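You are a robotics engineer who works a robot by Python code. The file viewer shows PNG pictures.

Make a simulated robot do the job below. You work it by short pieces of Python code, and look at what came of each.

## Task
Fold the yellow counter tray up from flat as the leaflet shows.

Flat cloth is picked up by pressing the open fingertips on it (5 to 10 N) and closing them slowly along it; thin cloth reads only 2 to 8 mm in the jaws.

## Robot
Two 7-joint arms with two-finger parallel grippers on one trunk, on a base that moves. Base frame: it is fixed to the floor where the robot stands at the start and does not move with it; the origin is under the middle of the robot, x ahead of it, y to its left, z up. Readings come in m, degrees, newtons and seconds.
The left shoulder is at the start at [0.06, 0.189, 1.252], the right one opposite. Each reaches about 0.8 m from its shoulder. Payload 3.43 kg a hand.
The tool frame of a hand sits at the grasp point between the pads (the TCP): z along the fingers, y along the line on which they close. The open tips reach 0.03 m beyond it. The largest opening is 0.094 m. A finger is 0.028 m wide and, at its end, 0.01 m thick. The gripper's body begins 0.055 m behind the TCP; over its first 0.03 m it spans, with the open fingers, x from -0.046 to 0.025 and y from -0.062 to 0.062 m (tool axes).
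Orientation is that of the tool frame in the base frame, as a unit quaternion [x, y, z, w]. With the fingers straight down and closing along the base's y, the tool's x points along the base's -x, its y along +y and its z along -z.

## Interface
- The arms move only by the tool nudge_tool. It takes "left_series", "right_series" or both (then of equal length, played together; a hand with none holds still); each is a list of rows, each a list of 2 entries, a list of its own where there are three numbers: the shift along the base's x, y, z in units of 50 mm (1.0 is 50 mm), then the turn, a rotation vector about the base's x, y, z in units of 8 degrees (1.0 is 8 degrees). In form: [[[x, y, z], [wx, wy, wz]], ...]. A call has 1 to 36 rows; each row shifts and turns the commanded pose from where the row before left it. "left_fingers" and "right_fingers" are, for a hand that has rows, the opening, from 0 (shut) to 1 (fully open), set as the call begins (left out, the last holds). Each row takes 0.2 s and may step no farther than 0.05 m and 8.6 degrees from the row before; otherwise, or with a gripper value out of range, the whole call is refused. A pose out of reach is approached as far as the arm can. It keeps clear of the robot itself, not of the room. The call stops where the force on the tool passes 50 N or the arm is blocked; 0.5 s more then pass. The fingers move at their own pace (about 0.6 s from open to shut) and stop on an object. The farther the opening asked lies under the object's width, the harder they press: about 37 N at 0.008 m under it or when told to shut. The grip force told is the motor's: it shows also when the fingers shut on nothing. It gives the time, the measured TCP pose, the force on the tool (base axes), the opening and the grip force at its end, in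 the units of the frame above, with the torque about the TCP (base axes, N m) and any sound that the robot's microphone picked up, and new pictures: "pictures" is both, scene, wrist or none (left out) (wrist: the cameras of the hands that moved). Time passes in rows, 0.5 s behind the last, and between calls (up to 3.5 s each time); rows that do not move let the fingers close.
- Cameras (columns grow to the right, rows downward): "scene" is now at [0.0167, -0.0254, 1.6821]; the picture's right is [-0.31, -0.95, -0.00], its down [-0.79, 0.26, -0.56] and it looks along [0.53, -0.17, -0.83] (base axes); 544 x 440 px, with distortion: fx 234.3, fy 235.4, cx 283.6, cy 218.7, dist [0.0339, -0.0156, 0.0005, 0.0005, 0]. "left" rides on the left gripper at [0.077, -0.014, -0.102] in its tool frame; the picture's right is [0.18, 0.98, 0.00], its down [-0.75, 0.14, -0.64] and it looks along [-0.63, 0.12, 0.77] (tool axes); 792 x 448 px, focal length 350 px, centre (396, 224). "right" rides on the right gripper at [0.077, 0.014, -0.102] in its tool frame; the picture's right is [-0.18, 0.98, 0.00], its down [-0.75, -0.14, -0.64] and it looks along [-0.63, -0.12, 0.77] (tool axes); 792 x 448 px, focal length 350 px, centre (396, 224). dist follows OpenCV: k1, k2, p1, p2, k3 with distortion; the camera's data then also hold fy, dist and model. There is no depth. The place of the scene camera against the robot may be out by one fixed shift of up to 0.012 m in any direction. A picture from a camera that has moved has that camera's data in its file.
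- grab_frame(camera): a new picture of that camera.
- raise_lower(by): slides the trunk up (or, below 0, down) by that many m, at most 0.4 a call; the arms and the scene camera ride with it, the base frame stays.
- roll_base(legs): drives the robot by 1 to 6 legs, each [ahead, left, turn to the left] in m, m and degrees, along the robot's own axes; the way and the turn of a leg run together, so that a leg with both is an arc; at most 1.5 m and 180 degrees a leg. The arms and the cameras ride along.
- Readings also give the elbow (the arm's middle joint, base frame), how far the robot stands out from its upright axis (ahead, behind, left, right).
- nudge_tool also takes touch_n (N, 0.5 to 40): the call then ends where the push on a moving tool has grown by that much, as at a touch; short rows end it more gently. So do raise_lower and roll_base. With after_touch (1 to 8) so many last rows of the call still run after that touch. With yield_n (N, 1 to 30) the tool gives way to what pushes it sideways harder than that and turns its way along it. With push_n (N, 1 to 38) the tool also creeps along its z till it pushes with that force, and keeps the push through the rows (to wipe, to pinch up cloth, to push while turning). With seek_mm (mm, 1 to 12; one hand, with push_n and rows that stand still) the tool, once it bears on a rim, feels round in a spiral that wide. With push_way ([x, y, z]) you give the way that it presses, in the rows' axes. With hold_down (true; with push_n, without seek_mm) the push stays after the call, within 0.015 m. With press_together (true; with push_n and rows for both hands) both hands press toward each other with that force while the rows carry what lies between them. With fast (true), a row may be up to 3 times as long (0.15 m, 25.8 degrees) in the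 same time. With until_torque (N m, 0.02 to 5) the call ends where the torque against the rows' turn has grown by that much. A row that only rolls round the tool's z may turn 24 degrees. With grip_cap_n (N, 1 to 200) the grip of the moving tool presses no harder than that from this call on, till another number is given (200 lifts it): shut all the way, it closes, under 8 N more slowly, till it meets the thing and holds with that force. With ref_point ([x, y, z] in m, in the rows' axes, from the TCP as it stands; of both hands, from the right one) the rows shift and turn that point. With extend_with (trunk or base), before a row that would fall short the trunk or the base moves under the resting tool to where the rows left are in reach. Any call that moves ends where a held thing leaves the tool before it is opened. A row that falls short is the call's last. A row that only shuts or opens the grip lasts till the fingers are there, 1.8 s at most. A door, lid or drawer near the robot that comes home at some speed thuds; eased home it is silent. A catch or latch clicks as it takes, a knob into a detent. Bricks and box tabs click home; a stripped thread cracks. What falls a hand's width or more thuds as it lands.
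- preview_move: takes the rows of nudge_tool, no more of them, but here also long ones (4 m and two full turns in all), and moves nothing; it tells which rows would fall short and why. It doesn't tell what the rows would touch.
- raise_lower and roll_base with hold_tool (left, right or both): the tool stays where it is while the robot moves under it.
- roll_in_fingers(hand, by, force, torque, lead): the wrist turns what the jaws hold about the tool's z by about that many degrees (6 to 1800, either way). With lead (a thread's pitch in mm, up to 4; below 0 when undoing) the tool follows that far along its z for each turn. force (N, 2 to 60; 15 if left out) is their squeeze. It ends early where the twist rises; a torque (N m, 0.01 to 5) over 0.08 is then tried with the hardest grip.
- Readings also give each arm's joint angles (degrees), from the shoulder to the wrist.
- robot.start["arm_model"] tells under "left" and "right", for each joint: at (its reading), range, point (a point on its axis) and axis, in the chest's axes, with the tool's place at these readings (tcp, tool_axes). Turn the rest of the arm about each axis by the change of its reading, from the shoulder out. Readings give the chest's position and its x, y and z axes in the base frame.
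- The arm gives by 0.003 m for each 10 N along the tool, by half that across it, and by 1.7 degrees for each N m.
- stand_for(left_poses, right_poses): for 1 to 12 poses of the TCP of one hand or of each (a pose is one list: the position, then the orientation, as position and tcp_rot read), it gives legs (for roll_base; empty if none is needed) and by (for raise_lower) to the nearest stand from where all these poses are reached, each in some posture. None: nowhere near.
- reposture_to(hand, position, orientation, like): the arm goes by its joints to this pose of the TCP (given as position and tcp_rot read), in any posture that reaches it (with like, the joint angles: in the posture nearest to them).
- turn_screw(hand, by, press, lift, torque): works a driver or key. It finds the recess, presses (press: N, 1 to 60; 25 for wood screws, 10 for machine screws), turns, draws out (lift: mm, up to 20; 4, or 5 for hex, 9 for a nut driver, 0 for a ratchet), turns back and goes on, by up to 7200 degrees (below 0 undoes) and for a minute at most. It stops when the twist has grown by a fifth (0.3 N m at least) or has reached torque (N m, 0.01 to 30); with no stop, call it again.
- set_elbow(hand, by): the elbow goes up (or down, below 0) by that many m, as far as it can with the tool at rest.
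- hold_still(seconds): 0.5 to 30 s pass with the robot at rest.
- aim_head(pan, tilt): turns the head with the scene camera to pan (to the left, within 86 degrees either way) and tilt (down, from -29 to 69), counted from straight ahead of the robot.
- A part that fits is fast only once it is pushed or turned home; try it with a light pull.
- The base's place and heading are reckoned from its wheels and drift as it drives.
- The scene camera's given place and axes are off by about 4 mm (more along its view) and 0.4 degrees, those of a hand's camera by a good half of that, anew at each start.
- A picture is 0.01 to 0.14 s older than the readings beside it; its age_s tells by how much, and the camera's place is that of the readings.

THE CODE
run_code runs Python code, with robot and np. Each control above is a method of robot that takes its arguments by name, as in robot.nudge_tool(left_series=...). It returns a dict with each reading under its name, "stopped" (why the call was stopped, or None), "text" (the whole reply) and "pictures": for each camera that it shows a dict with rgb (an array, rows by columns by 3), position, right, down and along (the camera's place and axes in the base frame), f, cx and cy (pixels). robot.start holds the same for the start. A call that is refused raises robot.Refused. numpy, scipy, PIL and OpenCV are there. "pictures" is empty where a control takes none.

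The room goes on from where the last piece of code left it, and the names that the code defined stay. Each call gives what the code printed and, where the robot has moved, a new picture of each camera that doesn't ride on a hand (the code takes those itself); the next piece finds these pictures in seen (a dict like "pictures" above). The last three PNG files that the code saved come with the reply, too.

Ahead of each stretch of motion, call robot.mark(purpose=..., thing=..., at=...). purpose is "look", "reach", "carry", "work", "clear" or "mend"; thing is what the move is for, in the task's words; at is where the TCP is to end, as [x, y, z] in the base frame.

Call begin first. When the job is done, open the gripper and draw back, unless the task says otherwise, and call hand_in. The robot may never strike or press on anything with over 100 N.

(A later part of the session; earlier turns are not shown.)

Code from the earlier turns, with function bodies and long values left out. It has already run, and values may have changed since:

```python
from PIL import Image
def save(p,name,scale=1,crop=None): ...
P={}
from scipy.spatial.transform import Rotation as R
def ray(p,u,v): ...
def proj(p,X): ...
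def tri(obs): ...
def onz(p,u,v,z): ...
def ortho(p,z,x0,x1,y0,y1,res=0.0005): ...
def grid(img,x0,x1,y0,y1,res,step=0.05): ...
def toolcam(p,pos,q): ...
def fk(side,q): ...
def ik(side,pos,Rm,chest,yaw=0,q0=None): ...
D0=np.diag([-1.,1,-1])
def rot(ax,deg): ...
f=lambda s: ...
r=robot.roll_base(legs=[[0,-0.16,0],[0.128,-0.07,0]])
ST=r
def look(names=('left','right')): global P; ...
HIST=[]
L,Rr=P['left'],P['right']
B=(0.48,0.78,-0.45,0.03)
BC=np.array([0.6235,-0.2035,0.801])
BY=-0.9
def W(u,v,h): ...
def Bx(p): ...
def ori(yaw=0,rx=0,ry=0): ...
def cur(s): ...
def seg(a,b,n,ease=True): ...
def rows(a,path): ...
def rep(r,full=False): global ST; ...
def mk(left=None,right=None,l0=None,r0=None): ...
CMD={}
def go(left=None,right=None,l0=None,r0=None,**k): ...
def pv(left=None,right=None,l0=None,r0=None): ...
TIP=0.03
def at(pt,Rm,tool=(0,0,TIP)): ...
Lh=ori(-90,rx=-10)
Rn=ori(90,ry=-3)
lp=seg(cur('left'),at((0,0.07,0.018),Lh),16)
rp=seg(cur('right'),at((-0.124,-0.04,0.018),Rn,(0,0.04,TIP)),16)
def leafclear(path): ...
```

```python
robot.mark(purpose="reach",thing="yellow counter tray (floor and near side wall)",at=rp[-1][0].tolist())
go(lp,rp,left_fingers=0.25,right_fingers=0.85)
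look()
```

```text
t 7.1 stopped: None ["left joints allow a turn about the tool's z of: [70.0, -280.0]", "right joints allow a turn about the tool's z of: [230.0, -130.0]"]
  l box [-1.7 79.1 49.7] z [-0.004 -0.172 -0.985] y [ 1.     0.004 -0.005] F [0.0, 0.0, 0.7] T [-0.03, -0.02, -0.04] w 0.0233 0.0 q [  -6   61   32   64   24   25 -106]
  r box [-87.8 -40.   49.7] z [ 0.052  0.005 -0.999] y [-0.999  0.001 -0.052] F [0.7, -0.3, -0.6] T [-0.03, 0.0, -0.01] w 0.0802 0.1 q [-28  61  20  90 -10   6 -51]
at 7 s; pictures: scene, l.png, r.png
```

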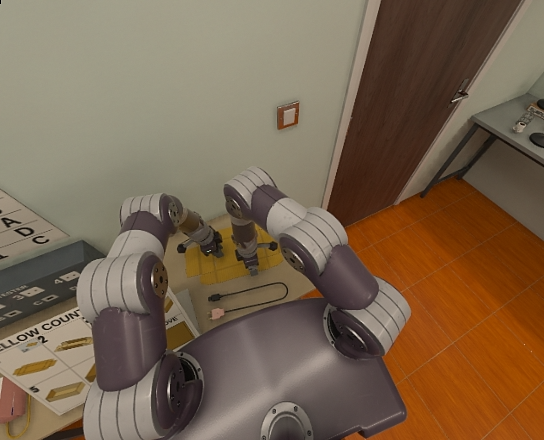

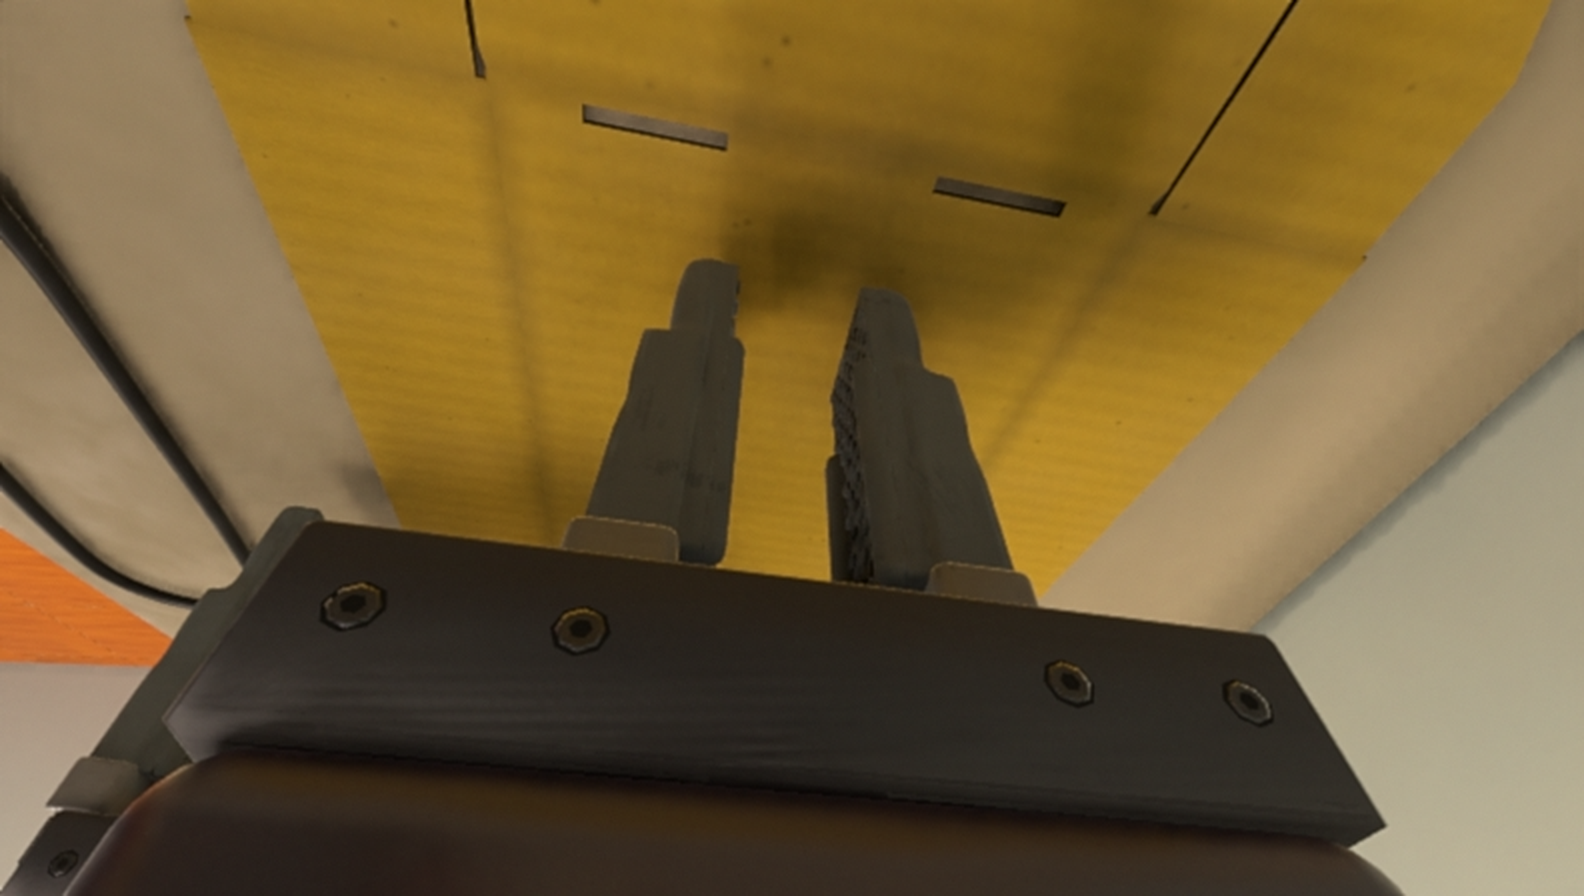

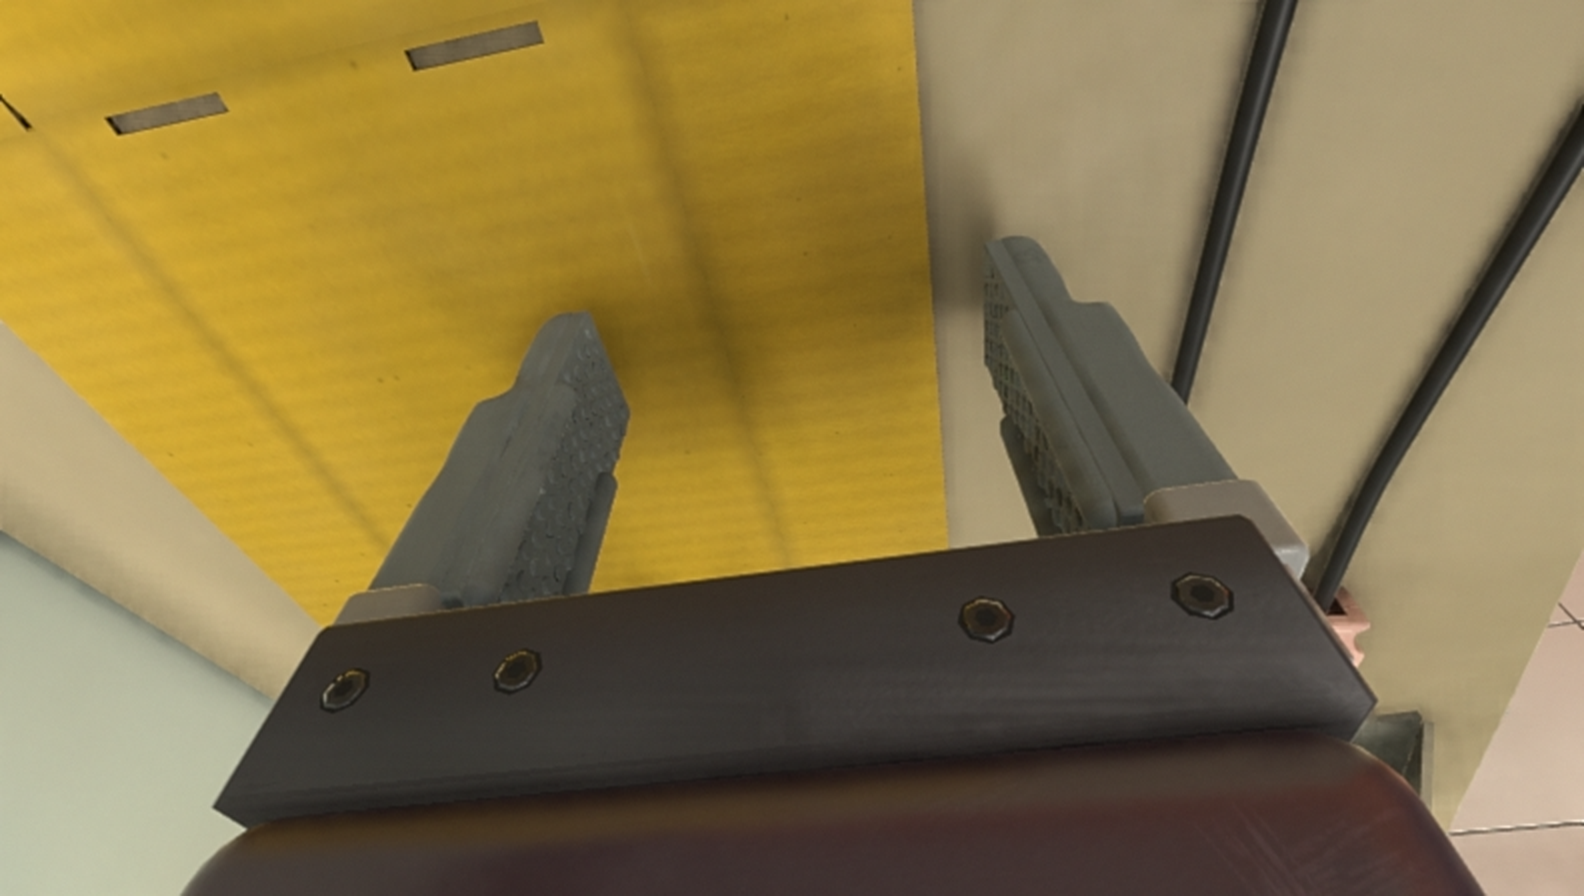

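```python
L1,R1=L,Rr; L2,R2=P['left'],P['right']
def tb(obs):
    X,e=tri([(p,u/2,v/2) for p,u,v in obs]); return (Bx(X)*1000).round(1),e.round(1)
def ob(p,u,v,h): return (Bx(onz(p,u/2,v/2,BC[2]+h))*1000).round(1)
print(tb([(L1,869,166),(L2,655,127)]),tb([(L1,840,273),(L2,999,197)]))
print(tb([(R1,1174,274),(R2,474,46)]),tb([(L1,521,93),(R2,474,46)]))
print('edge notch near',tb([(L1,913,10),(L2,186,18)]),'far',tb([(L1,817,375),(L2,1365,258)]))
for h in (0,0.002,0.004):
    print(h,'edge',ob(R2,913,0,h),ob(R2,947,540,h),'crease',ob(R2,625,30,h),ob(R2,787,560,h),'far',ob(R2,380,540,h),ob(R2,0,322,h),ob(R2,320,622,h))
    print('  L',ob(L2,186,18,h),ob(L2,400,525,h),ob(L2,548,520,h),ob(L2,1000,440,h),ob(L2,1365,258,h),ob(L2,1040,595,h))
save(seen['scene'],'a.png',8,(0,260,130,430))
```

```text
(array([-37.1, 103. ,   0.9]), array([ 0.1, -0.1,  0. ,  0. ])) (array([ 34.5, 102.6,   0.5]), array([-0. ,  0.1, -0. , -0. ]))
(array([ -33.7, -100.4,    0.6]), array([-0. ,  0.2,  0.1, -0. ])) (array([ -36.7, -101. ,    6.3]), array([-0.9,  1.3,  0.5, -0. ]))
edge notch near (array([-120.5,  105.8,    1.3]), array([ 1.8, -0.6,  0.3,  0.4])) far (array([117.4, 105.9,   1.6]), array([ 0.2,  0.6, -0.2, -0.1]))
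0 edge [-116.6  -92.5    0. ] [-115.6   53.5    0. ] crease [-63.3 -97.6   0. ] [-63.9  56.4   0. ] far [69.  28.5  0. ] [122.3 -64.2   0. ] [120.3  68.5   0. ]
  L [-121.5  105.3    0. ] [-122.5  -61.9    0. ] [-69.1 -45.6   0. ] [66.3 29.9  0. ] [119.1 105.1   0. ] [118.6 -52.8   0. ]
0.002 edge [-116.5  -92.8    2. ] [-115.5   51.3    2. ] crease [-63.8 -97.8   2. ] [-64.4  54.    2. ] far [66.7 26.6  2. ] [119.2 -64.9   2. ] [117.2  66.    2. ]
  L [-120.   106.3    2. ] [-120.9  -58.5    2. ] [-68.3 -42.4   2. ] [65.  31.9  2. ] [117.1 106.1   2. ] [116.6 -49.5   2. ]
0.004 edge [-116.3  -93.2    4. ] [-115.3   49.     4. ] crease [-64.4 -98.1   4. ] [-65.   51.7   4. ] far [64.3 24.7  4. ] [116.2 -65.5   4. ] [114.2  63.5   4. ]
  L [-118.5  107.2    4. ] [-119.4  -55.1    4. ] [-67.6 -39.2   4. ] [63.8 34.   4. ] [115.1 107.1   4. ] [114.6 -46.2   4. ]
at 7 s; pictures: a.png
```

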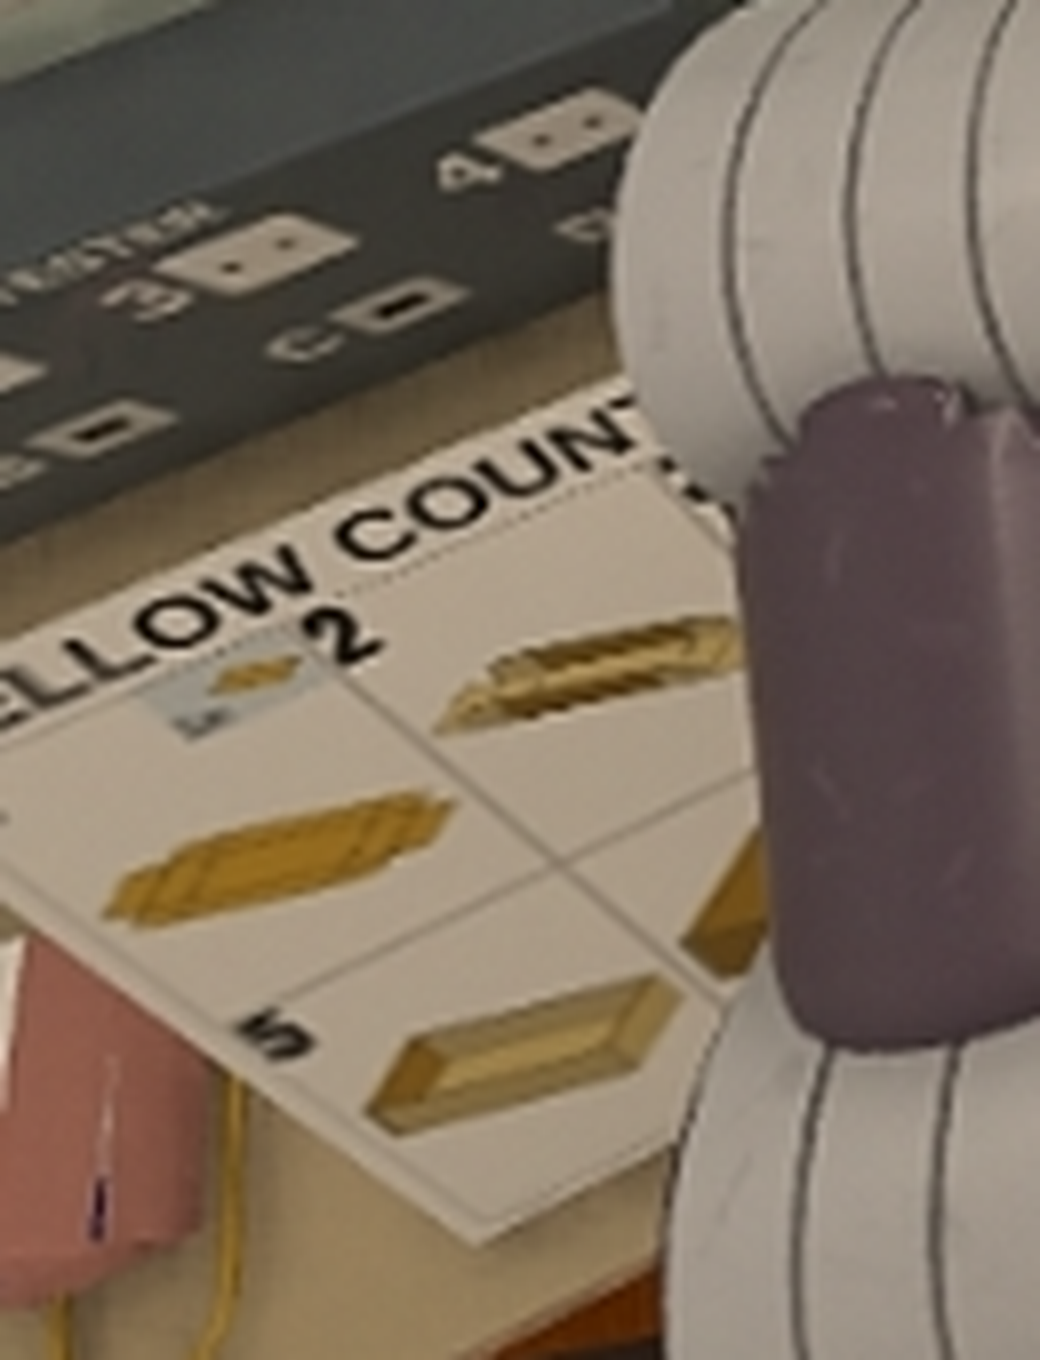

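```python
robot.mark(purpose="work",thing="hold the tray's floor down",at=at((0,0.07,0),Lh)[0].tolist())
go(left=[cur('left')]*9,push_n=16,push_way=[0,0,-1],hold_down=True)
a=cur('right'); b=at((-0.123,-0.04,-0.006),Rn,(0,0.04,TIP))
robot.mark(purpose="reach",thing="near side wall's edge",at=b[0].tolist())
m=at((-0.123,-0.04,0.004),Rn,(0,0.04,TIP))
go(right=seg(a,m,3,False)+seg(m,b,7,False),touch_n=2.5)
def tip(s,tool):
    p,Rm=cur(s); return (Bx(p+Rm@np.array(tool))*1000).round(1)
print(tip('left',(0.014,0,TIP)),tip('right',(0,0.04,TIP)))
look(('right',))
```

```text
t 9.1 stopped: None ["left joints allow a turn about the tool's z of: [70.0, -280.0]"]
  l box [-1.6 77.2 31.7] z [-0.003 -0.168 -0.986] y [ 1.     0.003 -0.003] F [-3.3, 0.7, 17.0] T [0.18, 0.07, 0.0] w 0.0229 0.0 q [  -7   65   31   61   24   24 -106]
  r box [-88.1 -39.8  50. ] z [ 0.049  0.004 -0.999] y [-0.999  0.007 -0.049] F [-0.4, -0.7, -0.8] T [0.03, -0.01, 0.02] w 0.0802 0.2 q [-28  61  20  90 -10   6 -51]
t 11.4 stopped: stopped in row 9 (right hand): the force on the tool changed by as much as was asked; the commanded pose now lies on the row's line, as far along as the tool got ["right joints allow a turn about the tool's z of: [230.0, -130.0]", "stopped in row 9 (right hand): the force on the tool changed by as much as was asked; the commanded pose now lies on the row's line, as far along as the tool got"]
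  l box [-1.6 77.2 31.8] z [-0.003 -0.168 -0.986] y [ 1.     0.004 -0.003] F [-3.6, -2.0, 15.4] T [0.07, 0.05, 0.0] w 0.0229 0.1 q [  -6   65   31   61   24   25 -106]
  r box [-84.2 -39.5  30.5] z [ 0.054 -0.002 -0.999] y [-0.999 -0.003 -0.054] F [0.6, 0.8, 2.0] T [0.02, 0.08, 0.01] w 0.0802 0.0 q [-28  65  20  86 -13   7 -49]
[-1.8 86.  -0.1] [-122.5  -39.7   -1.6]
at 11 s; pictures: scene, r.png
```

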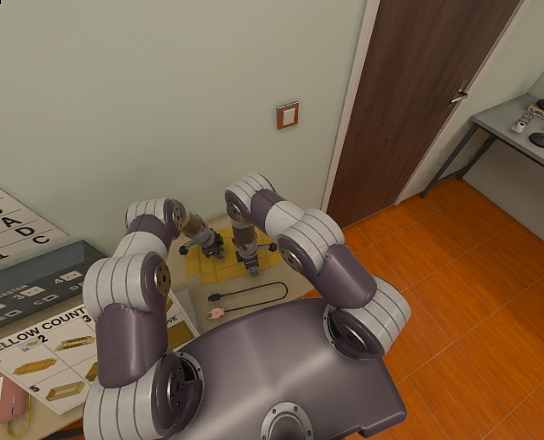

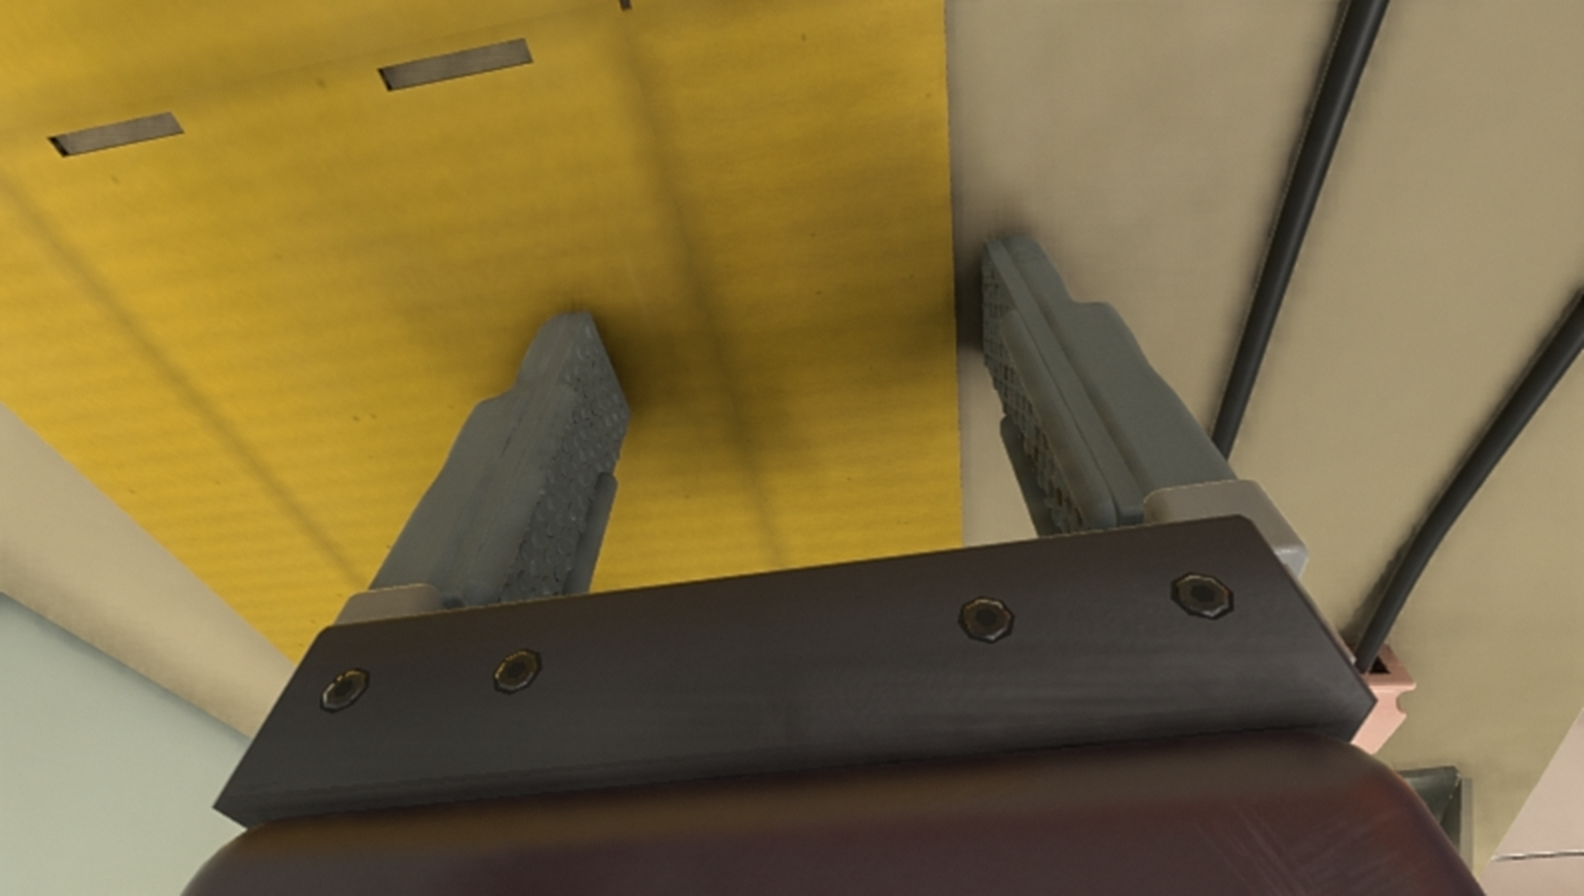

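```python
a=cur('right'); U=rot('z',BY)@np.array([1.,0,0]); V=rot('z',BY)@np.array([0,1.,0]); Z=np.array([0,0,1.])
path=[a]*4+[(a[0]+Z*h,a[1]) for h in (0.002,0.005,0.009,0.013,0.017)]
robot.mark(purpose="work",thing="fold the near side wall up",at=(path[-1][0]+U*0.007).tolist())
go(right=path,push_n=5,push_way=U.tolist())
print(tip('right',(0,0.04,TIP)))
look()
```

```text
t 13.6 stopped: None ["right joints allow a turn about the tool's z of: [230.0, -120.0]"]
  l box [-1.4 77.3 31.8] z [-0.004 -0.169 -0.986] y [ 1.     0.003 -0.005] F [-2.9, -0.7, 15.6] T [0.07, 0.02, 0.02] w 0.0229 0.1 q [  -6   65   31   61   24   24 -106]
  r box [-70.7 -40.4  49.3] z [ 0.055 -0.001 -0.998] y [-0.998 -0.006 -0.055] F [-0.1, 0.8, -0.3] T [0.04, 0.0, 0.0] w 0.0802 0.2 q [-27  63  18  87 -10   9 -53]
[-109.   -40.7   17.1]
at 14 s; pictures: scene, l.png, r.png
```

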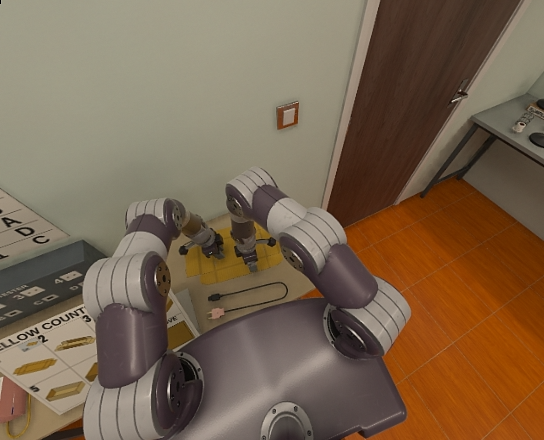

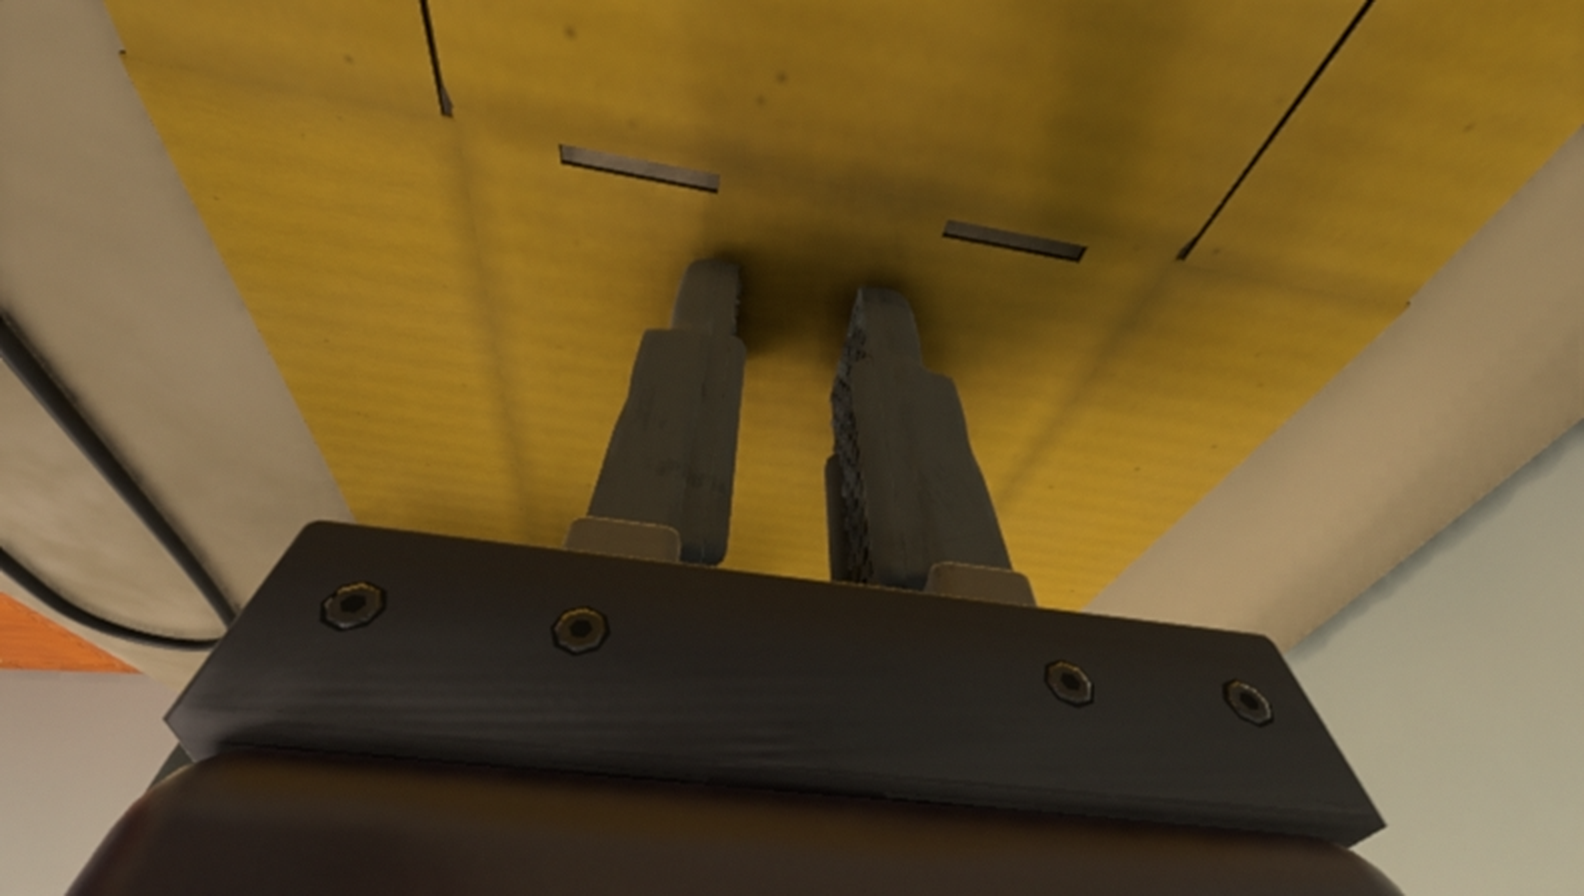

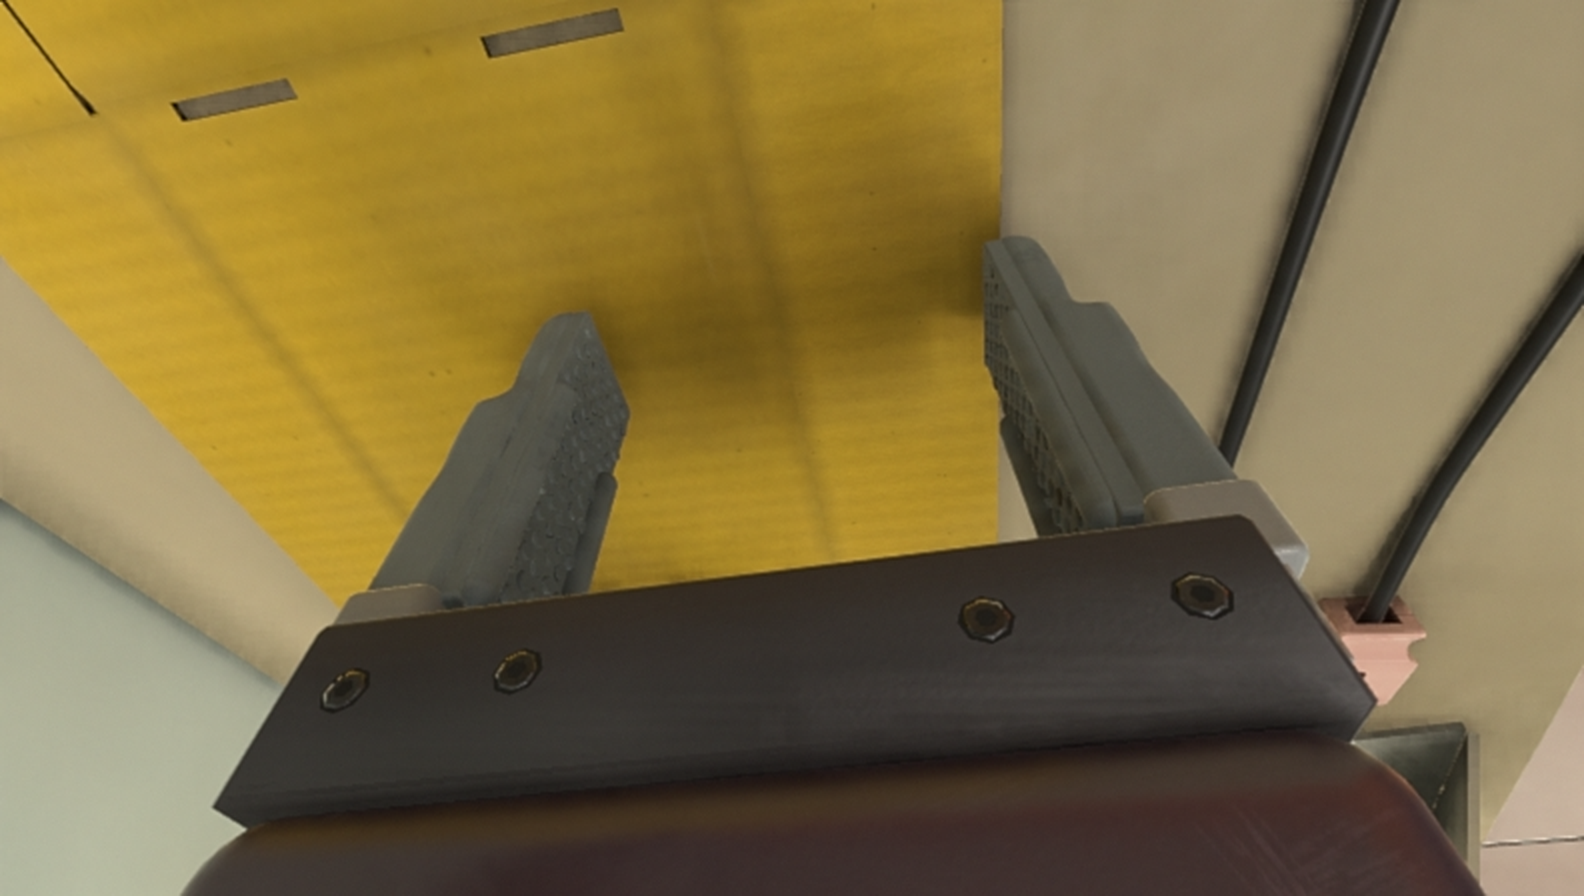

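```python
L3,R3=P['left'],P['right']
print(tb([(L2,655,127),(L3,638,169)]), ob(L3,638,169,0),ob(L3,1014,241,0),ob(L2,655,127,0),ob(L2,999,197,0))
for h in (0,0.002,0.004,0.006):
    print(h,'R edge',ob(R3,1002,0,h),ob(R3,998,535,h),'crease',ob(R3,703,10,h),ob(R3,832,555,h))
    print('  L',ob(L3,121,52,h),ob(L3,354,521,h),ob(L3,1410,303,h),ob(L3,1082,611,h))
print(ST['text'])
```

```text
(array([-38. ,  98.1,  -8.6]), array([ 1.1,  0.6, -1. , -0.5])) [-36.2 102.8   0. ] [ 36.2 102.9   0. ] [-37.2 102.6   0. ] [ 34.7 102.3   0. ]
0 R edge [-116.7  -92.2    0. ] [-116.9   49.3    0. ] crease [ -63.1 -100.     0. ] [-65.1  52.5   0. ]
  L [-120.3  105.9    0. ] [-121.8  -33.3    0. ] [121.  105.9   0. ] [122.4 -32.1   0. ]
0.002 R edge [-116.3  -92.5    2. ] [-116.5   47.1    2. ] crease [ -63.4 -100.2    2. ] [-65.4  50.2   2. ]
  L [-118.6  107.     2. ] [-120.   -29.9    2. ] [118.7 107.    2. ] [120.1 -28.7   2. ]
0.004 R edge [-116.   -92.9    4. ] [-116.2   44.8    4. ] crease [ -63.8 -100.4    4. ] [-65.8  48.    4. ]
  L [-116.8  108.1    4. ] [-118.3  -26.4    4. ] [116.4 108.1   4. ] [117.7 -25.3   4. ]
0.006 R edge [-115.6  -93.2    6. ] [-115.8   42.6    6. ] crease [ -64.2 -100.7    6. ] [-66.1  45.7   6. ]
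  L [-115.1  109.2    6. ] [-116.5  -23.     6. ] [114.1 109.2   6. ] [115.4 -21.9   6. ]
time: 13.6
left_position: [0.6233, -0.1262, 0.8328]
left_tcp_rot: [0.709, 0.7, -0.062, 0.058]
left_force: [-2.9, -0.7, 15.6]
left_still pressing with: 16
left_torque: [0.07, 0.02, 0.02]
left_gripper_width: 0.0229
left_gripper_force: 0.1
left_joint angles: [-6.5, 64.6, 30.9, 61.0, 24.2, 24.5, -106.1]
left_elbow: [0.4847, -0.0747, 1.2699]
right_position: [0.5522, -0.2428, 0.8503]
right_tcp_rot: [-0.703, 0.71, -0.02, 0.019]
right_force: [-0.1, 0.8, -0.3]
right_torque: [0.04, 0.0, 0.0]
right_gripper_width: 0.0802
right_gripper_force: 0.2
right_joint angles: [-26.7, 63.1, 18.5, 86.7, -10.2, 9.1, -52.7]
right_elbow: [0.459, -0.2814, 1.3137]
right joints allow a turn about the tool's z of: [230.0, -120.0]
trunk travel left (down, up): [-0.824, 0.166]
robot x, y, heading: [0.1274, -0.2283, -0.1]
stands out: [0.545, 0.252, 0.261, 0.277]
chest position: [0.1289, -0.2305, 1.2517]
chest axes: [[1.0, -0.0015, -0.0005], [0.0015, 1.0, 0.0001], [0.0005, -0.0001, 1.0]]
head pan, tilt: [-18.2, 55.8]
at 14 s; pictures: none, as the robot has not moved
```

```python
NF=(0,0.04,TIP)
a=cur('right'); m=at((-0.122,-0.04,0.005),Rn,NF); b=at((-0.122,-0.04,-0.002),Rn,NF); c=at((-0.117,-0.04,-0.002),Rn,NF)
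robot.mark(purpose="mend",thing="near side wall's edge",at=c[0].tolist())
go(right=seg(a,m,3)+seg(m,b,2)+seg(b,c,2,False)+[c]*3)
print(tip('right',NF))
look(('right',))
```

```text
t 15.7 stopped: None ["right joints allow a turn about the tool's z of: [230.0, -130.0]"]
  l box [-1.4 77.4 31.8] z [-0.001 -0.169 -0.986] y [ 1.     0.003 -0.002] F [-1.6, -2.1, 14.7] T [0.09, 0.03, 0.05] w 0.0229 0.0 q [  -6   65   31   61   24   25 -106]
  r box [-84.9 -38.8  31.3] z [ 0.04  -0.003 -0.999] y [-0.999  0.001 -0.04 ] F [-5.3, 0.0, 5.3] T [0.09, 0.49, 0.11] w 0.0808 2.4 q [-27  66  19  86  -9   8 -53]
[-123.7  -38.9   -0.3]
at 16 s; pictures: scene, r.png
```

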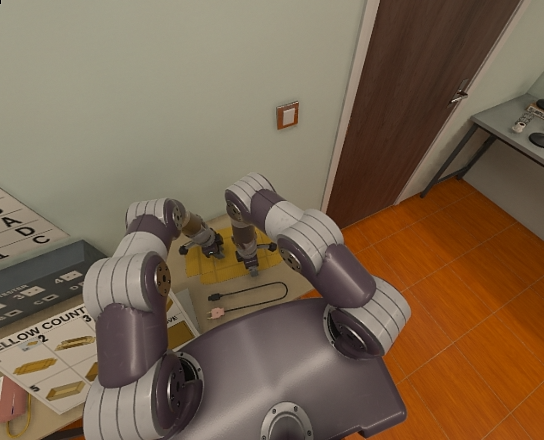

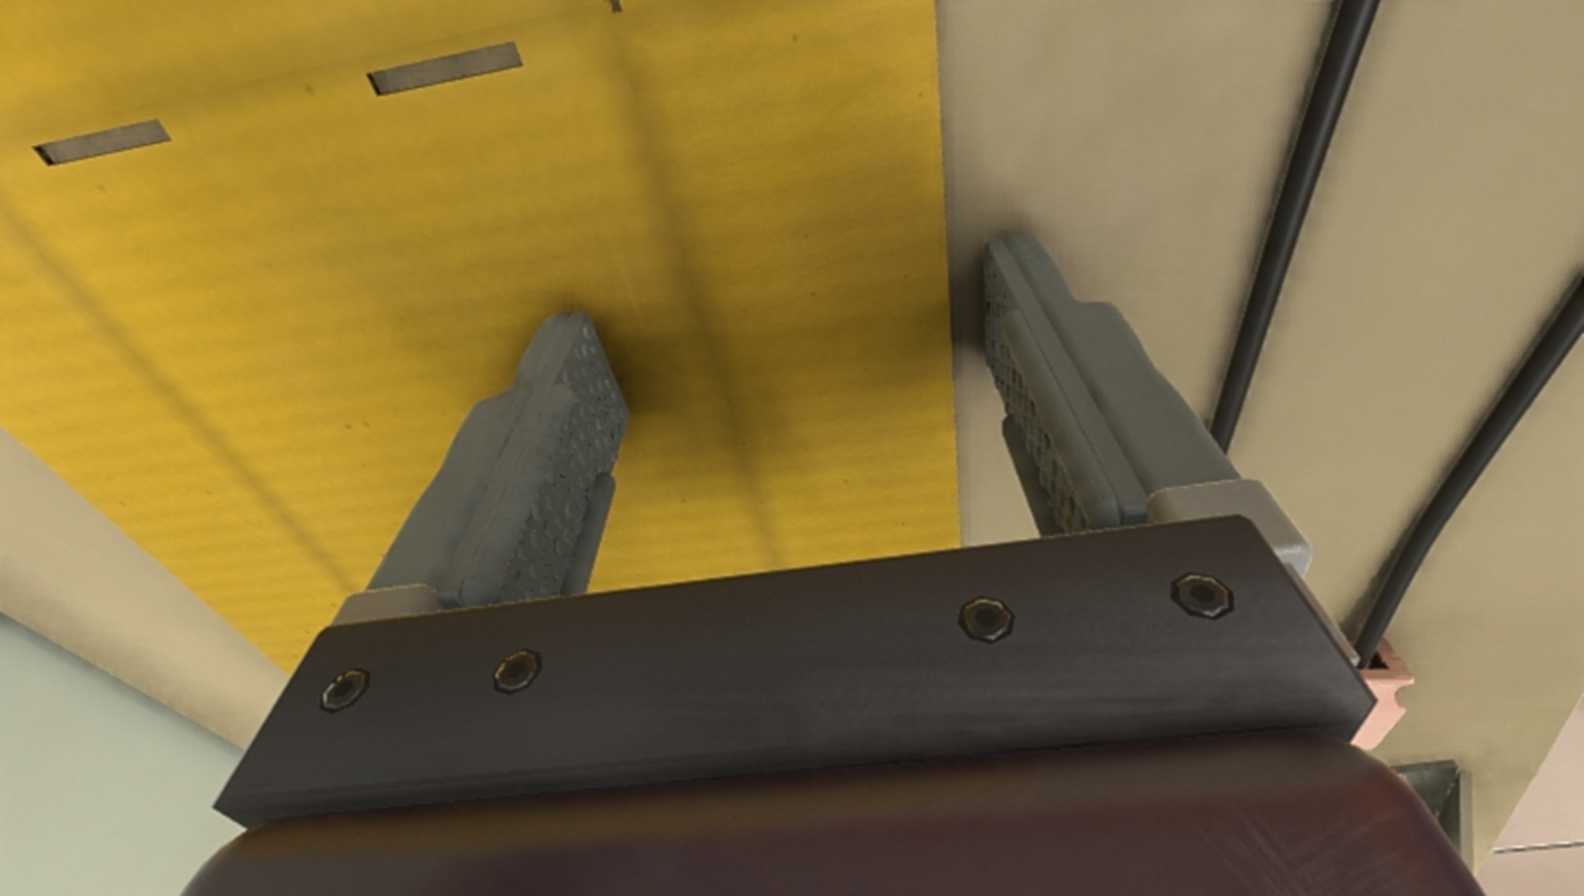

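```python
def rel(s,steps,**k):
    # steps in mm along box axes, optional 4th..6th: degrees about box axes
    o=[]
    for st in steps:
        st=list(st)+[0]*(6-len(st))
        o.append([(rot('z',BY)@np.array(st[:3])/50).tolist(),(rot('z',BY)@np.array(st[3:])/8).tolist()])
    r=robot.nudge_tool(**{s+'_series':o},**k); rep(r); return r
robot.mark(purpose="reach",thing="near side wall's edge",at=c[0].tolist())
rel('right',[(3,0,0.3),(3,0,0.2),(0,0,0),(0,0,0)])
print(tip('right',NF))
look(('right',))
```

```text
t 16.6 stopped: None ["right joints allow a turn about the tool's z of: [230.0, -120.0]"]
  l box [-1.3 77.4 31.8] z [-0.001 -0.172 -0.985] y [ 1.     0.003 -0.002] F [-0.7, -2.0, 14.3] T [0.04, 0.02, 0.05] w 0.0229 0.0 q [  -6   65   31   61   24   25 -106]
  r box [-76.6 -40.4  30.6] z [ 0.042 -0.003 -0.999] y [-0.999  0.001 -0.042] F [-5.2, 1.3, 2.3] T [0.11, 0.37, 0.01] w 0.0808 2.8 q [-27  66  18  85  -8   9 -54]
[-115.3  -40.4   -1.1]
at 17 s; pictures: scene, r.png
```

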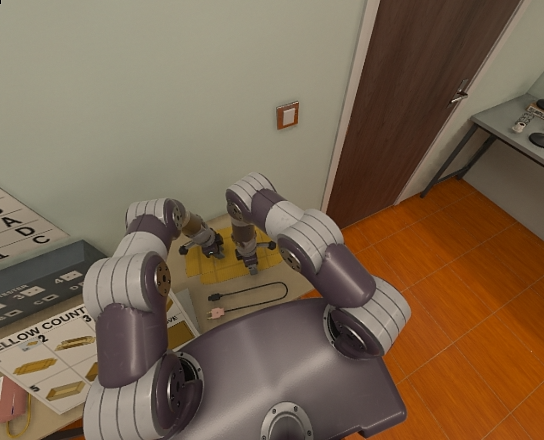

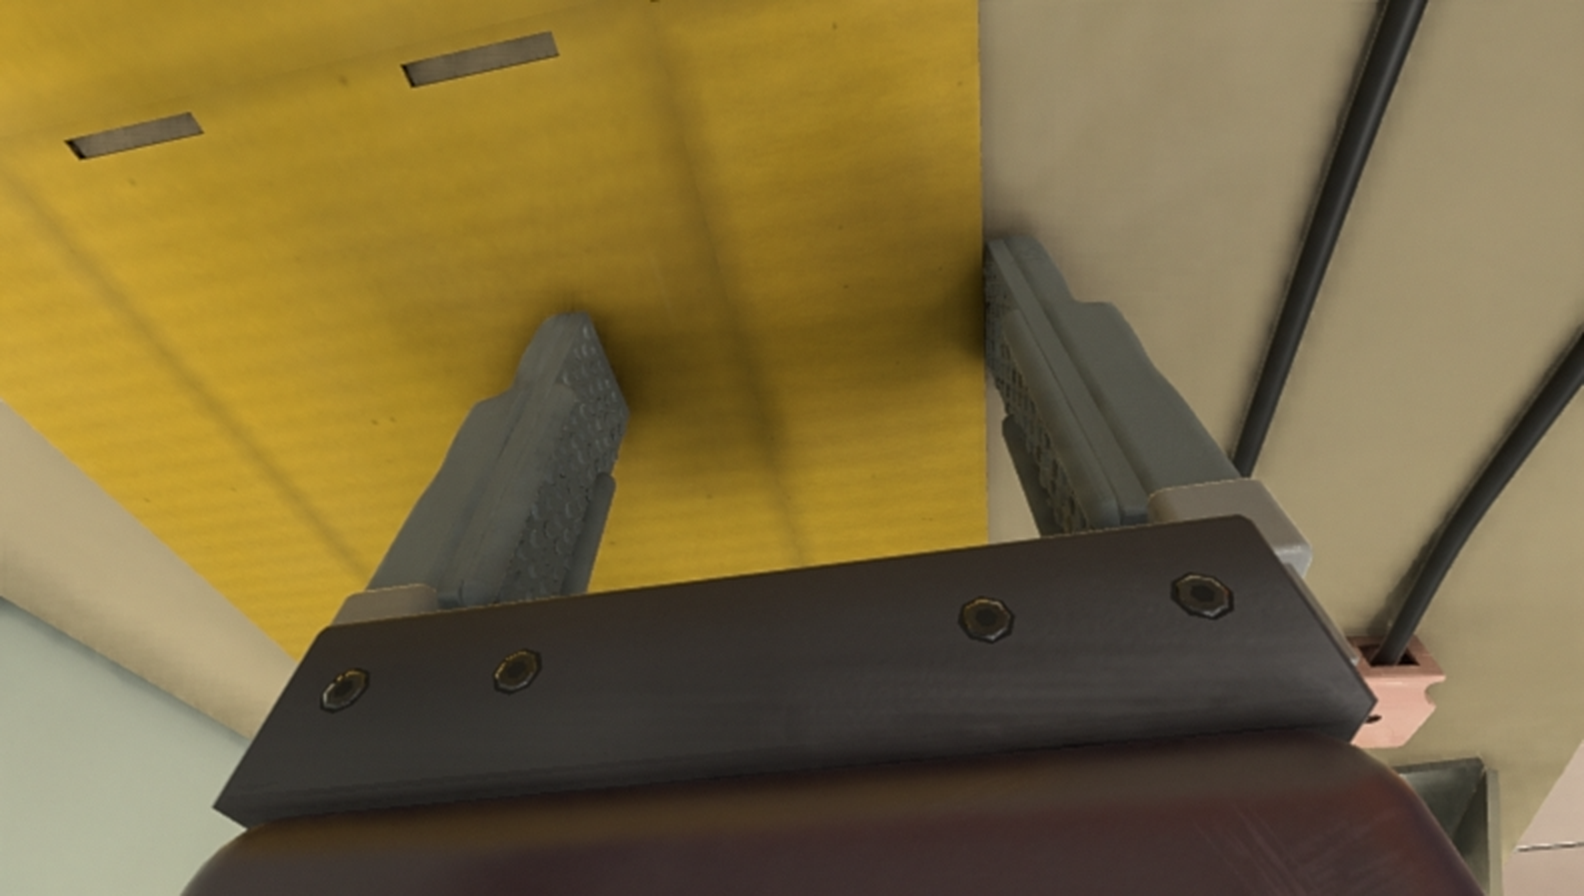

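```python
def arcsteps(hs,r=52.):
    pts=np.array([[r-np.sqrt(r*r-h*h),h] for h in [0]+list(hs)]); return np.diff(pts,axis=0)
robot.mark(purpose="work",thing="fold the near side wall up",at=(cur('right')[0]+U*0.005+Z*0.021).tolist())
rel('right',[(2,0,0)]+[(d,0,h) for d,h in arcsteps([2,5,10,15.5,21])])
print(tip('right',NF))
look()
```

```text
t 18.2 stopped: None ["right joints allow a turn about the tool's z of: [230.0, -120.0]"]
  l box [-0.5 77.3 32.8] z [ 0.    -0.173 -0.985] y [ 1.     0.001 -0.   ] F [-0.3, 0.3, 15.2] T [0.15, 0.05, 0.11] w 0.0229 0.0 q [  -6   64   31   61   25   25 -107]
  r box [-67.2 -39.6  51.3] z [ 0.054 -0.002 -0.999] y [-0.999  0.003 -0.054] F [0.5, 0.1, -0.5] T [0.01, -0.02, 0.03] w 0.0801 0.1 q [-27  63  18  86  -9  10 -53]
[-105.5  -39.5   19.2]
at 18 s; pictures: scene, l.png, r.png
```

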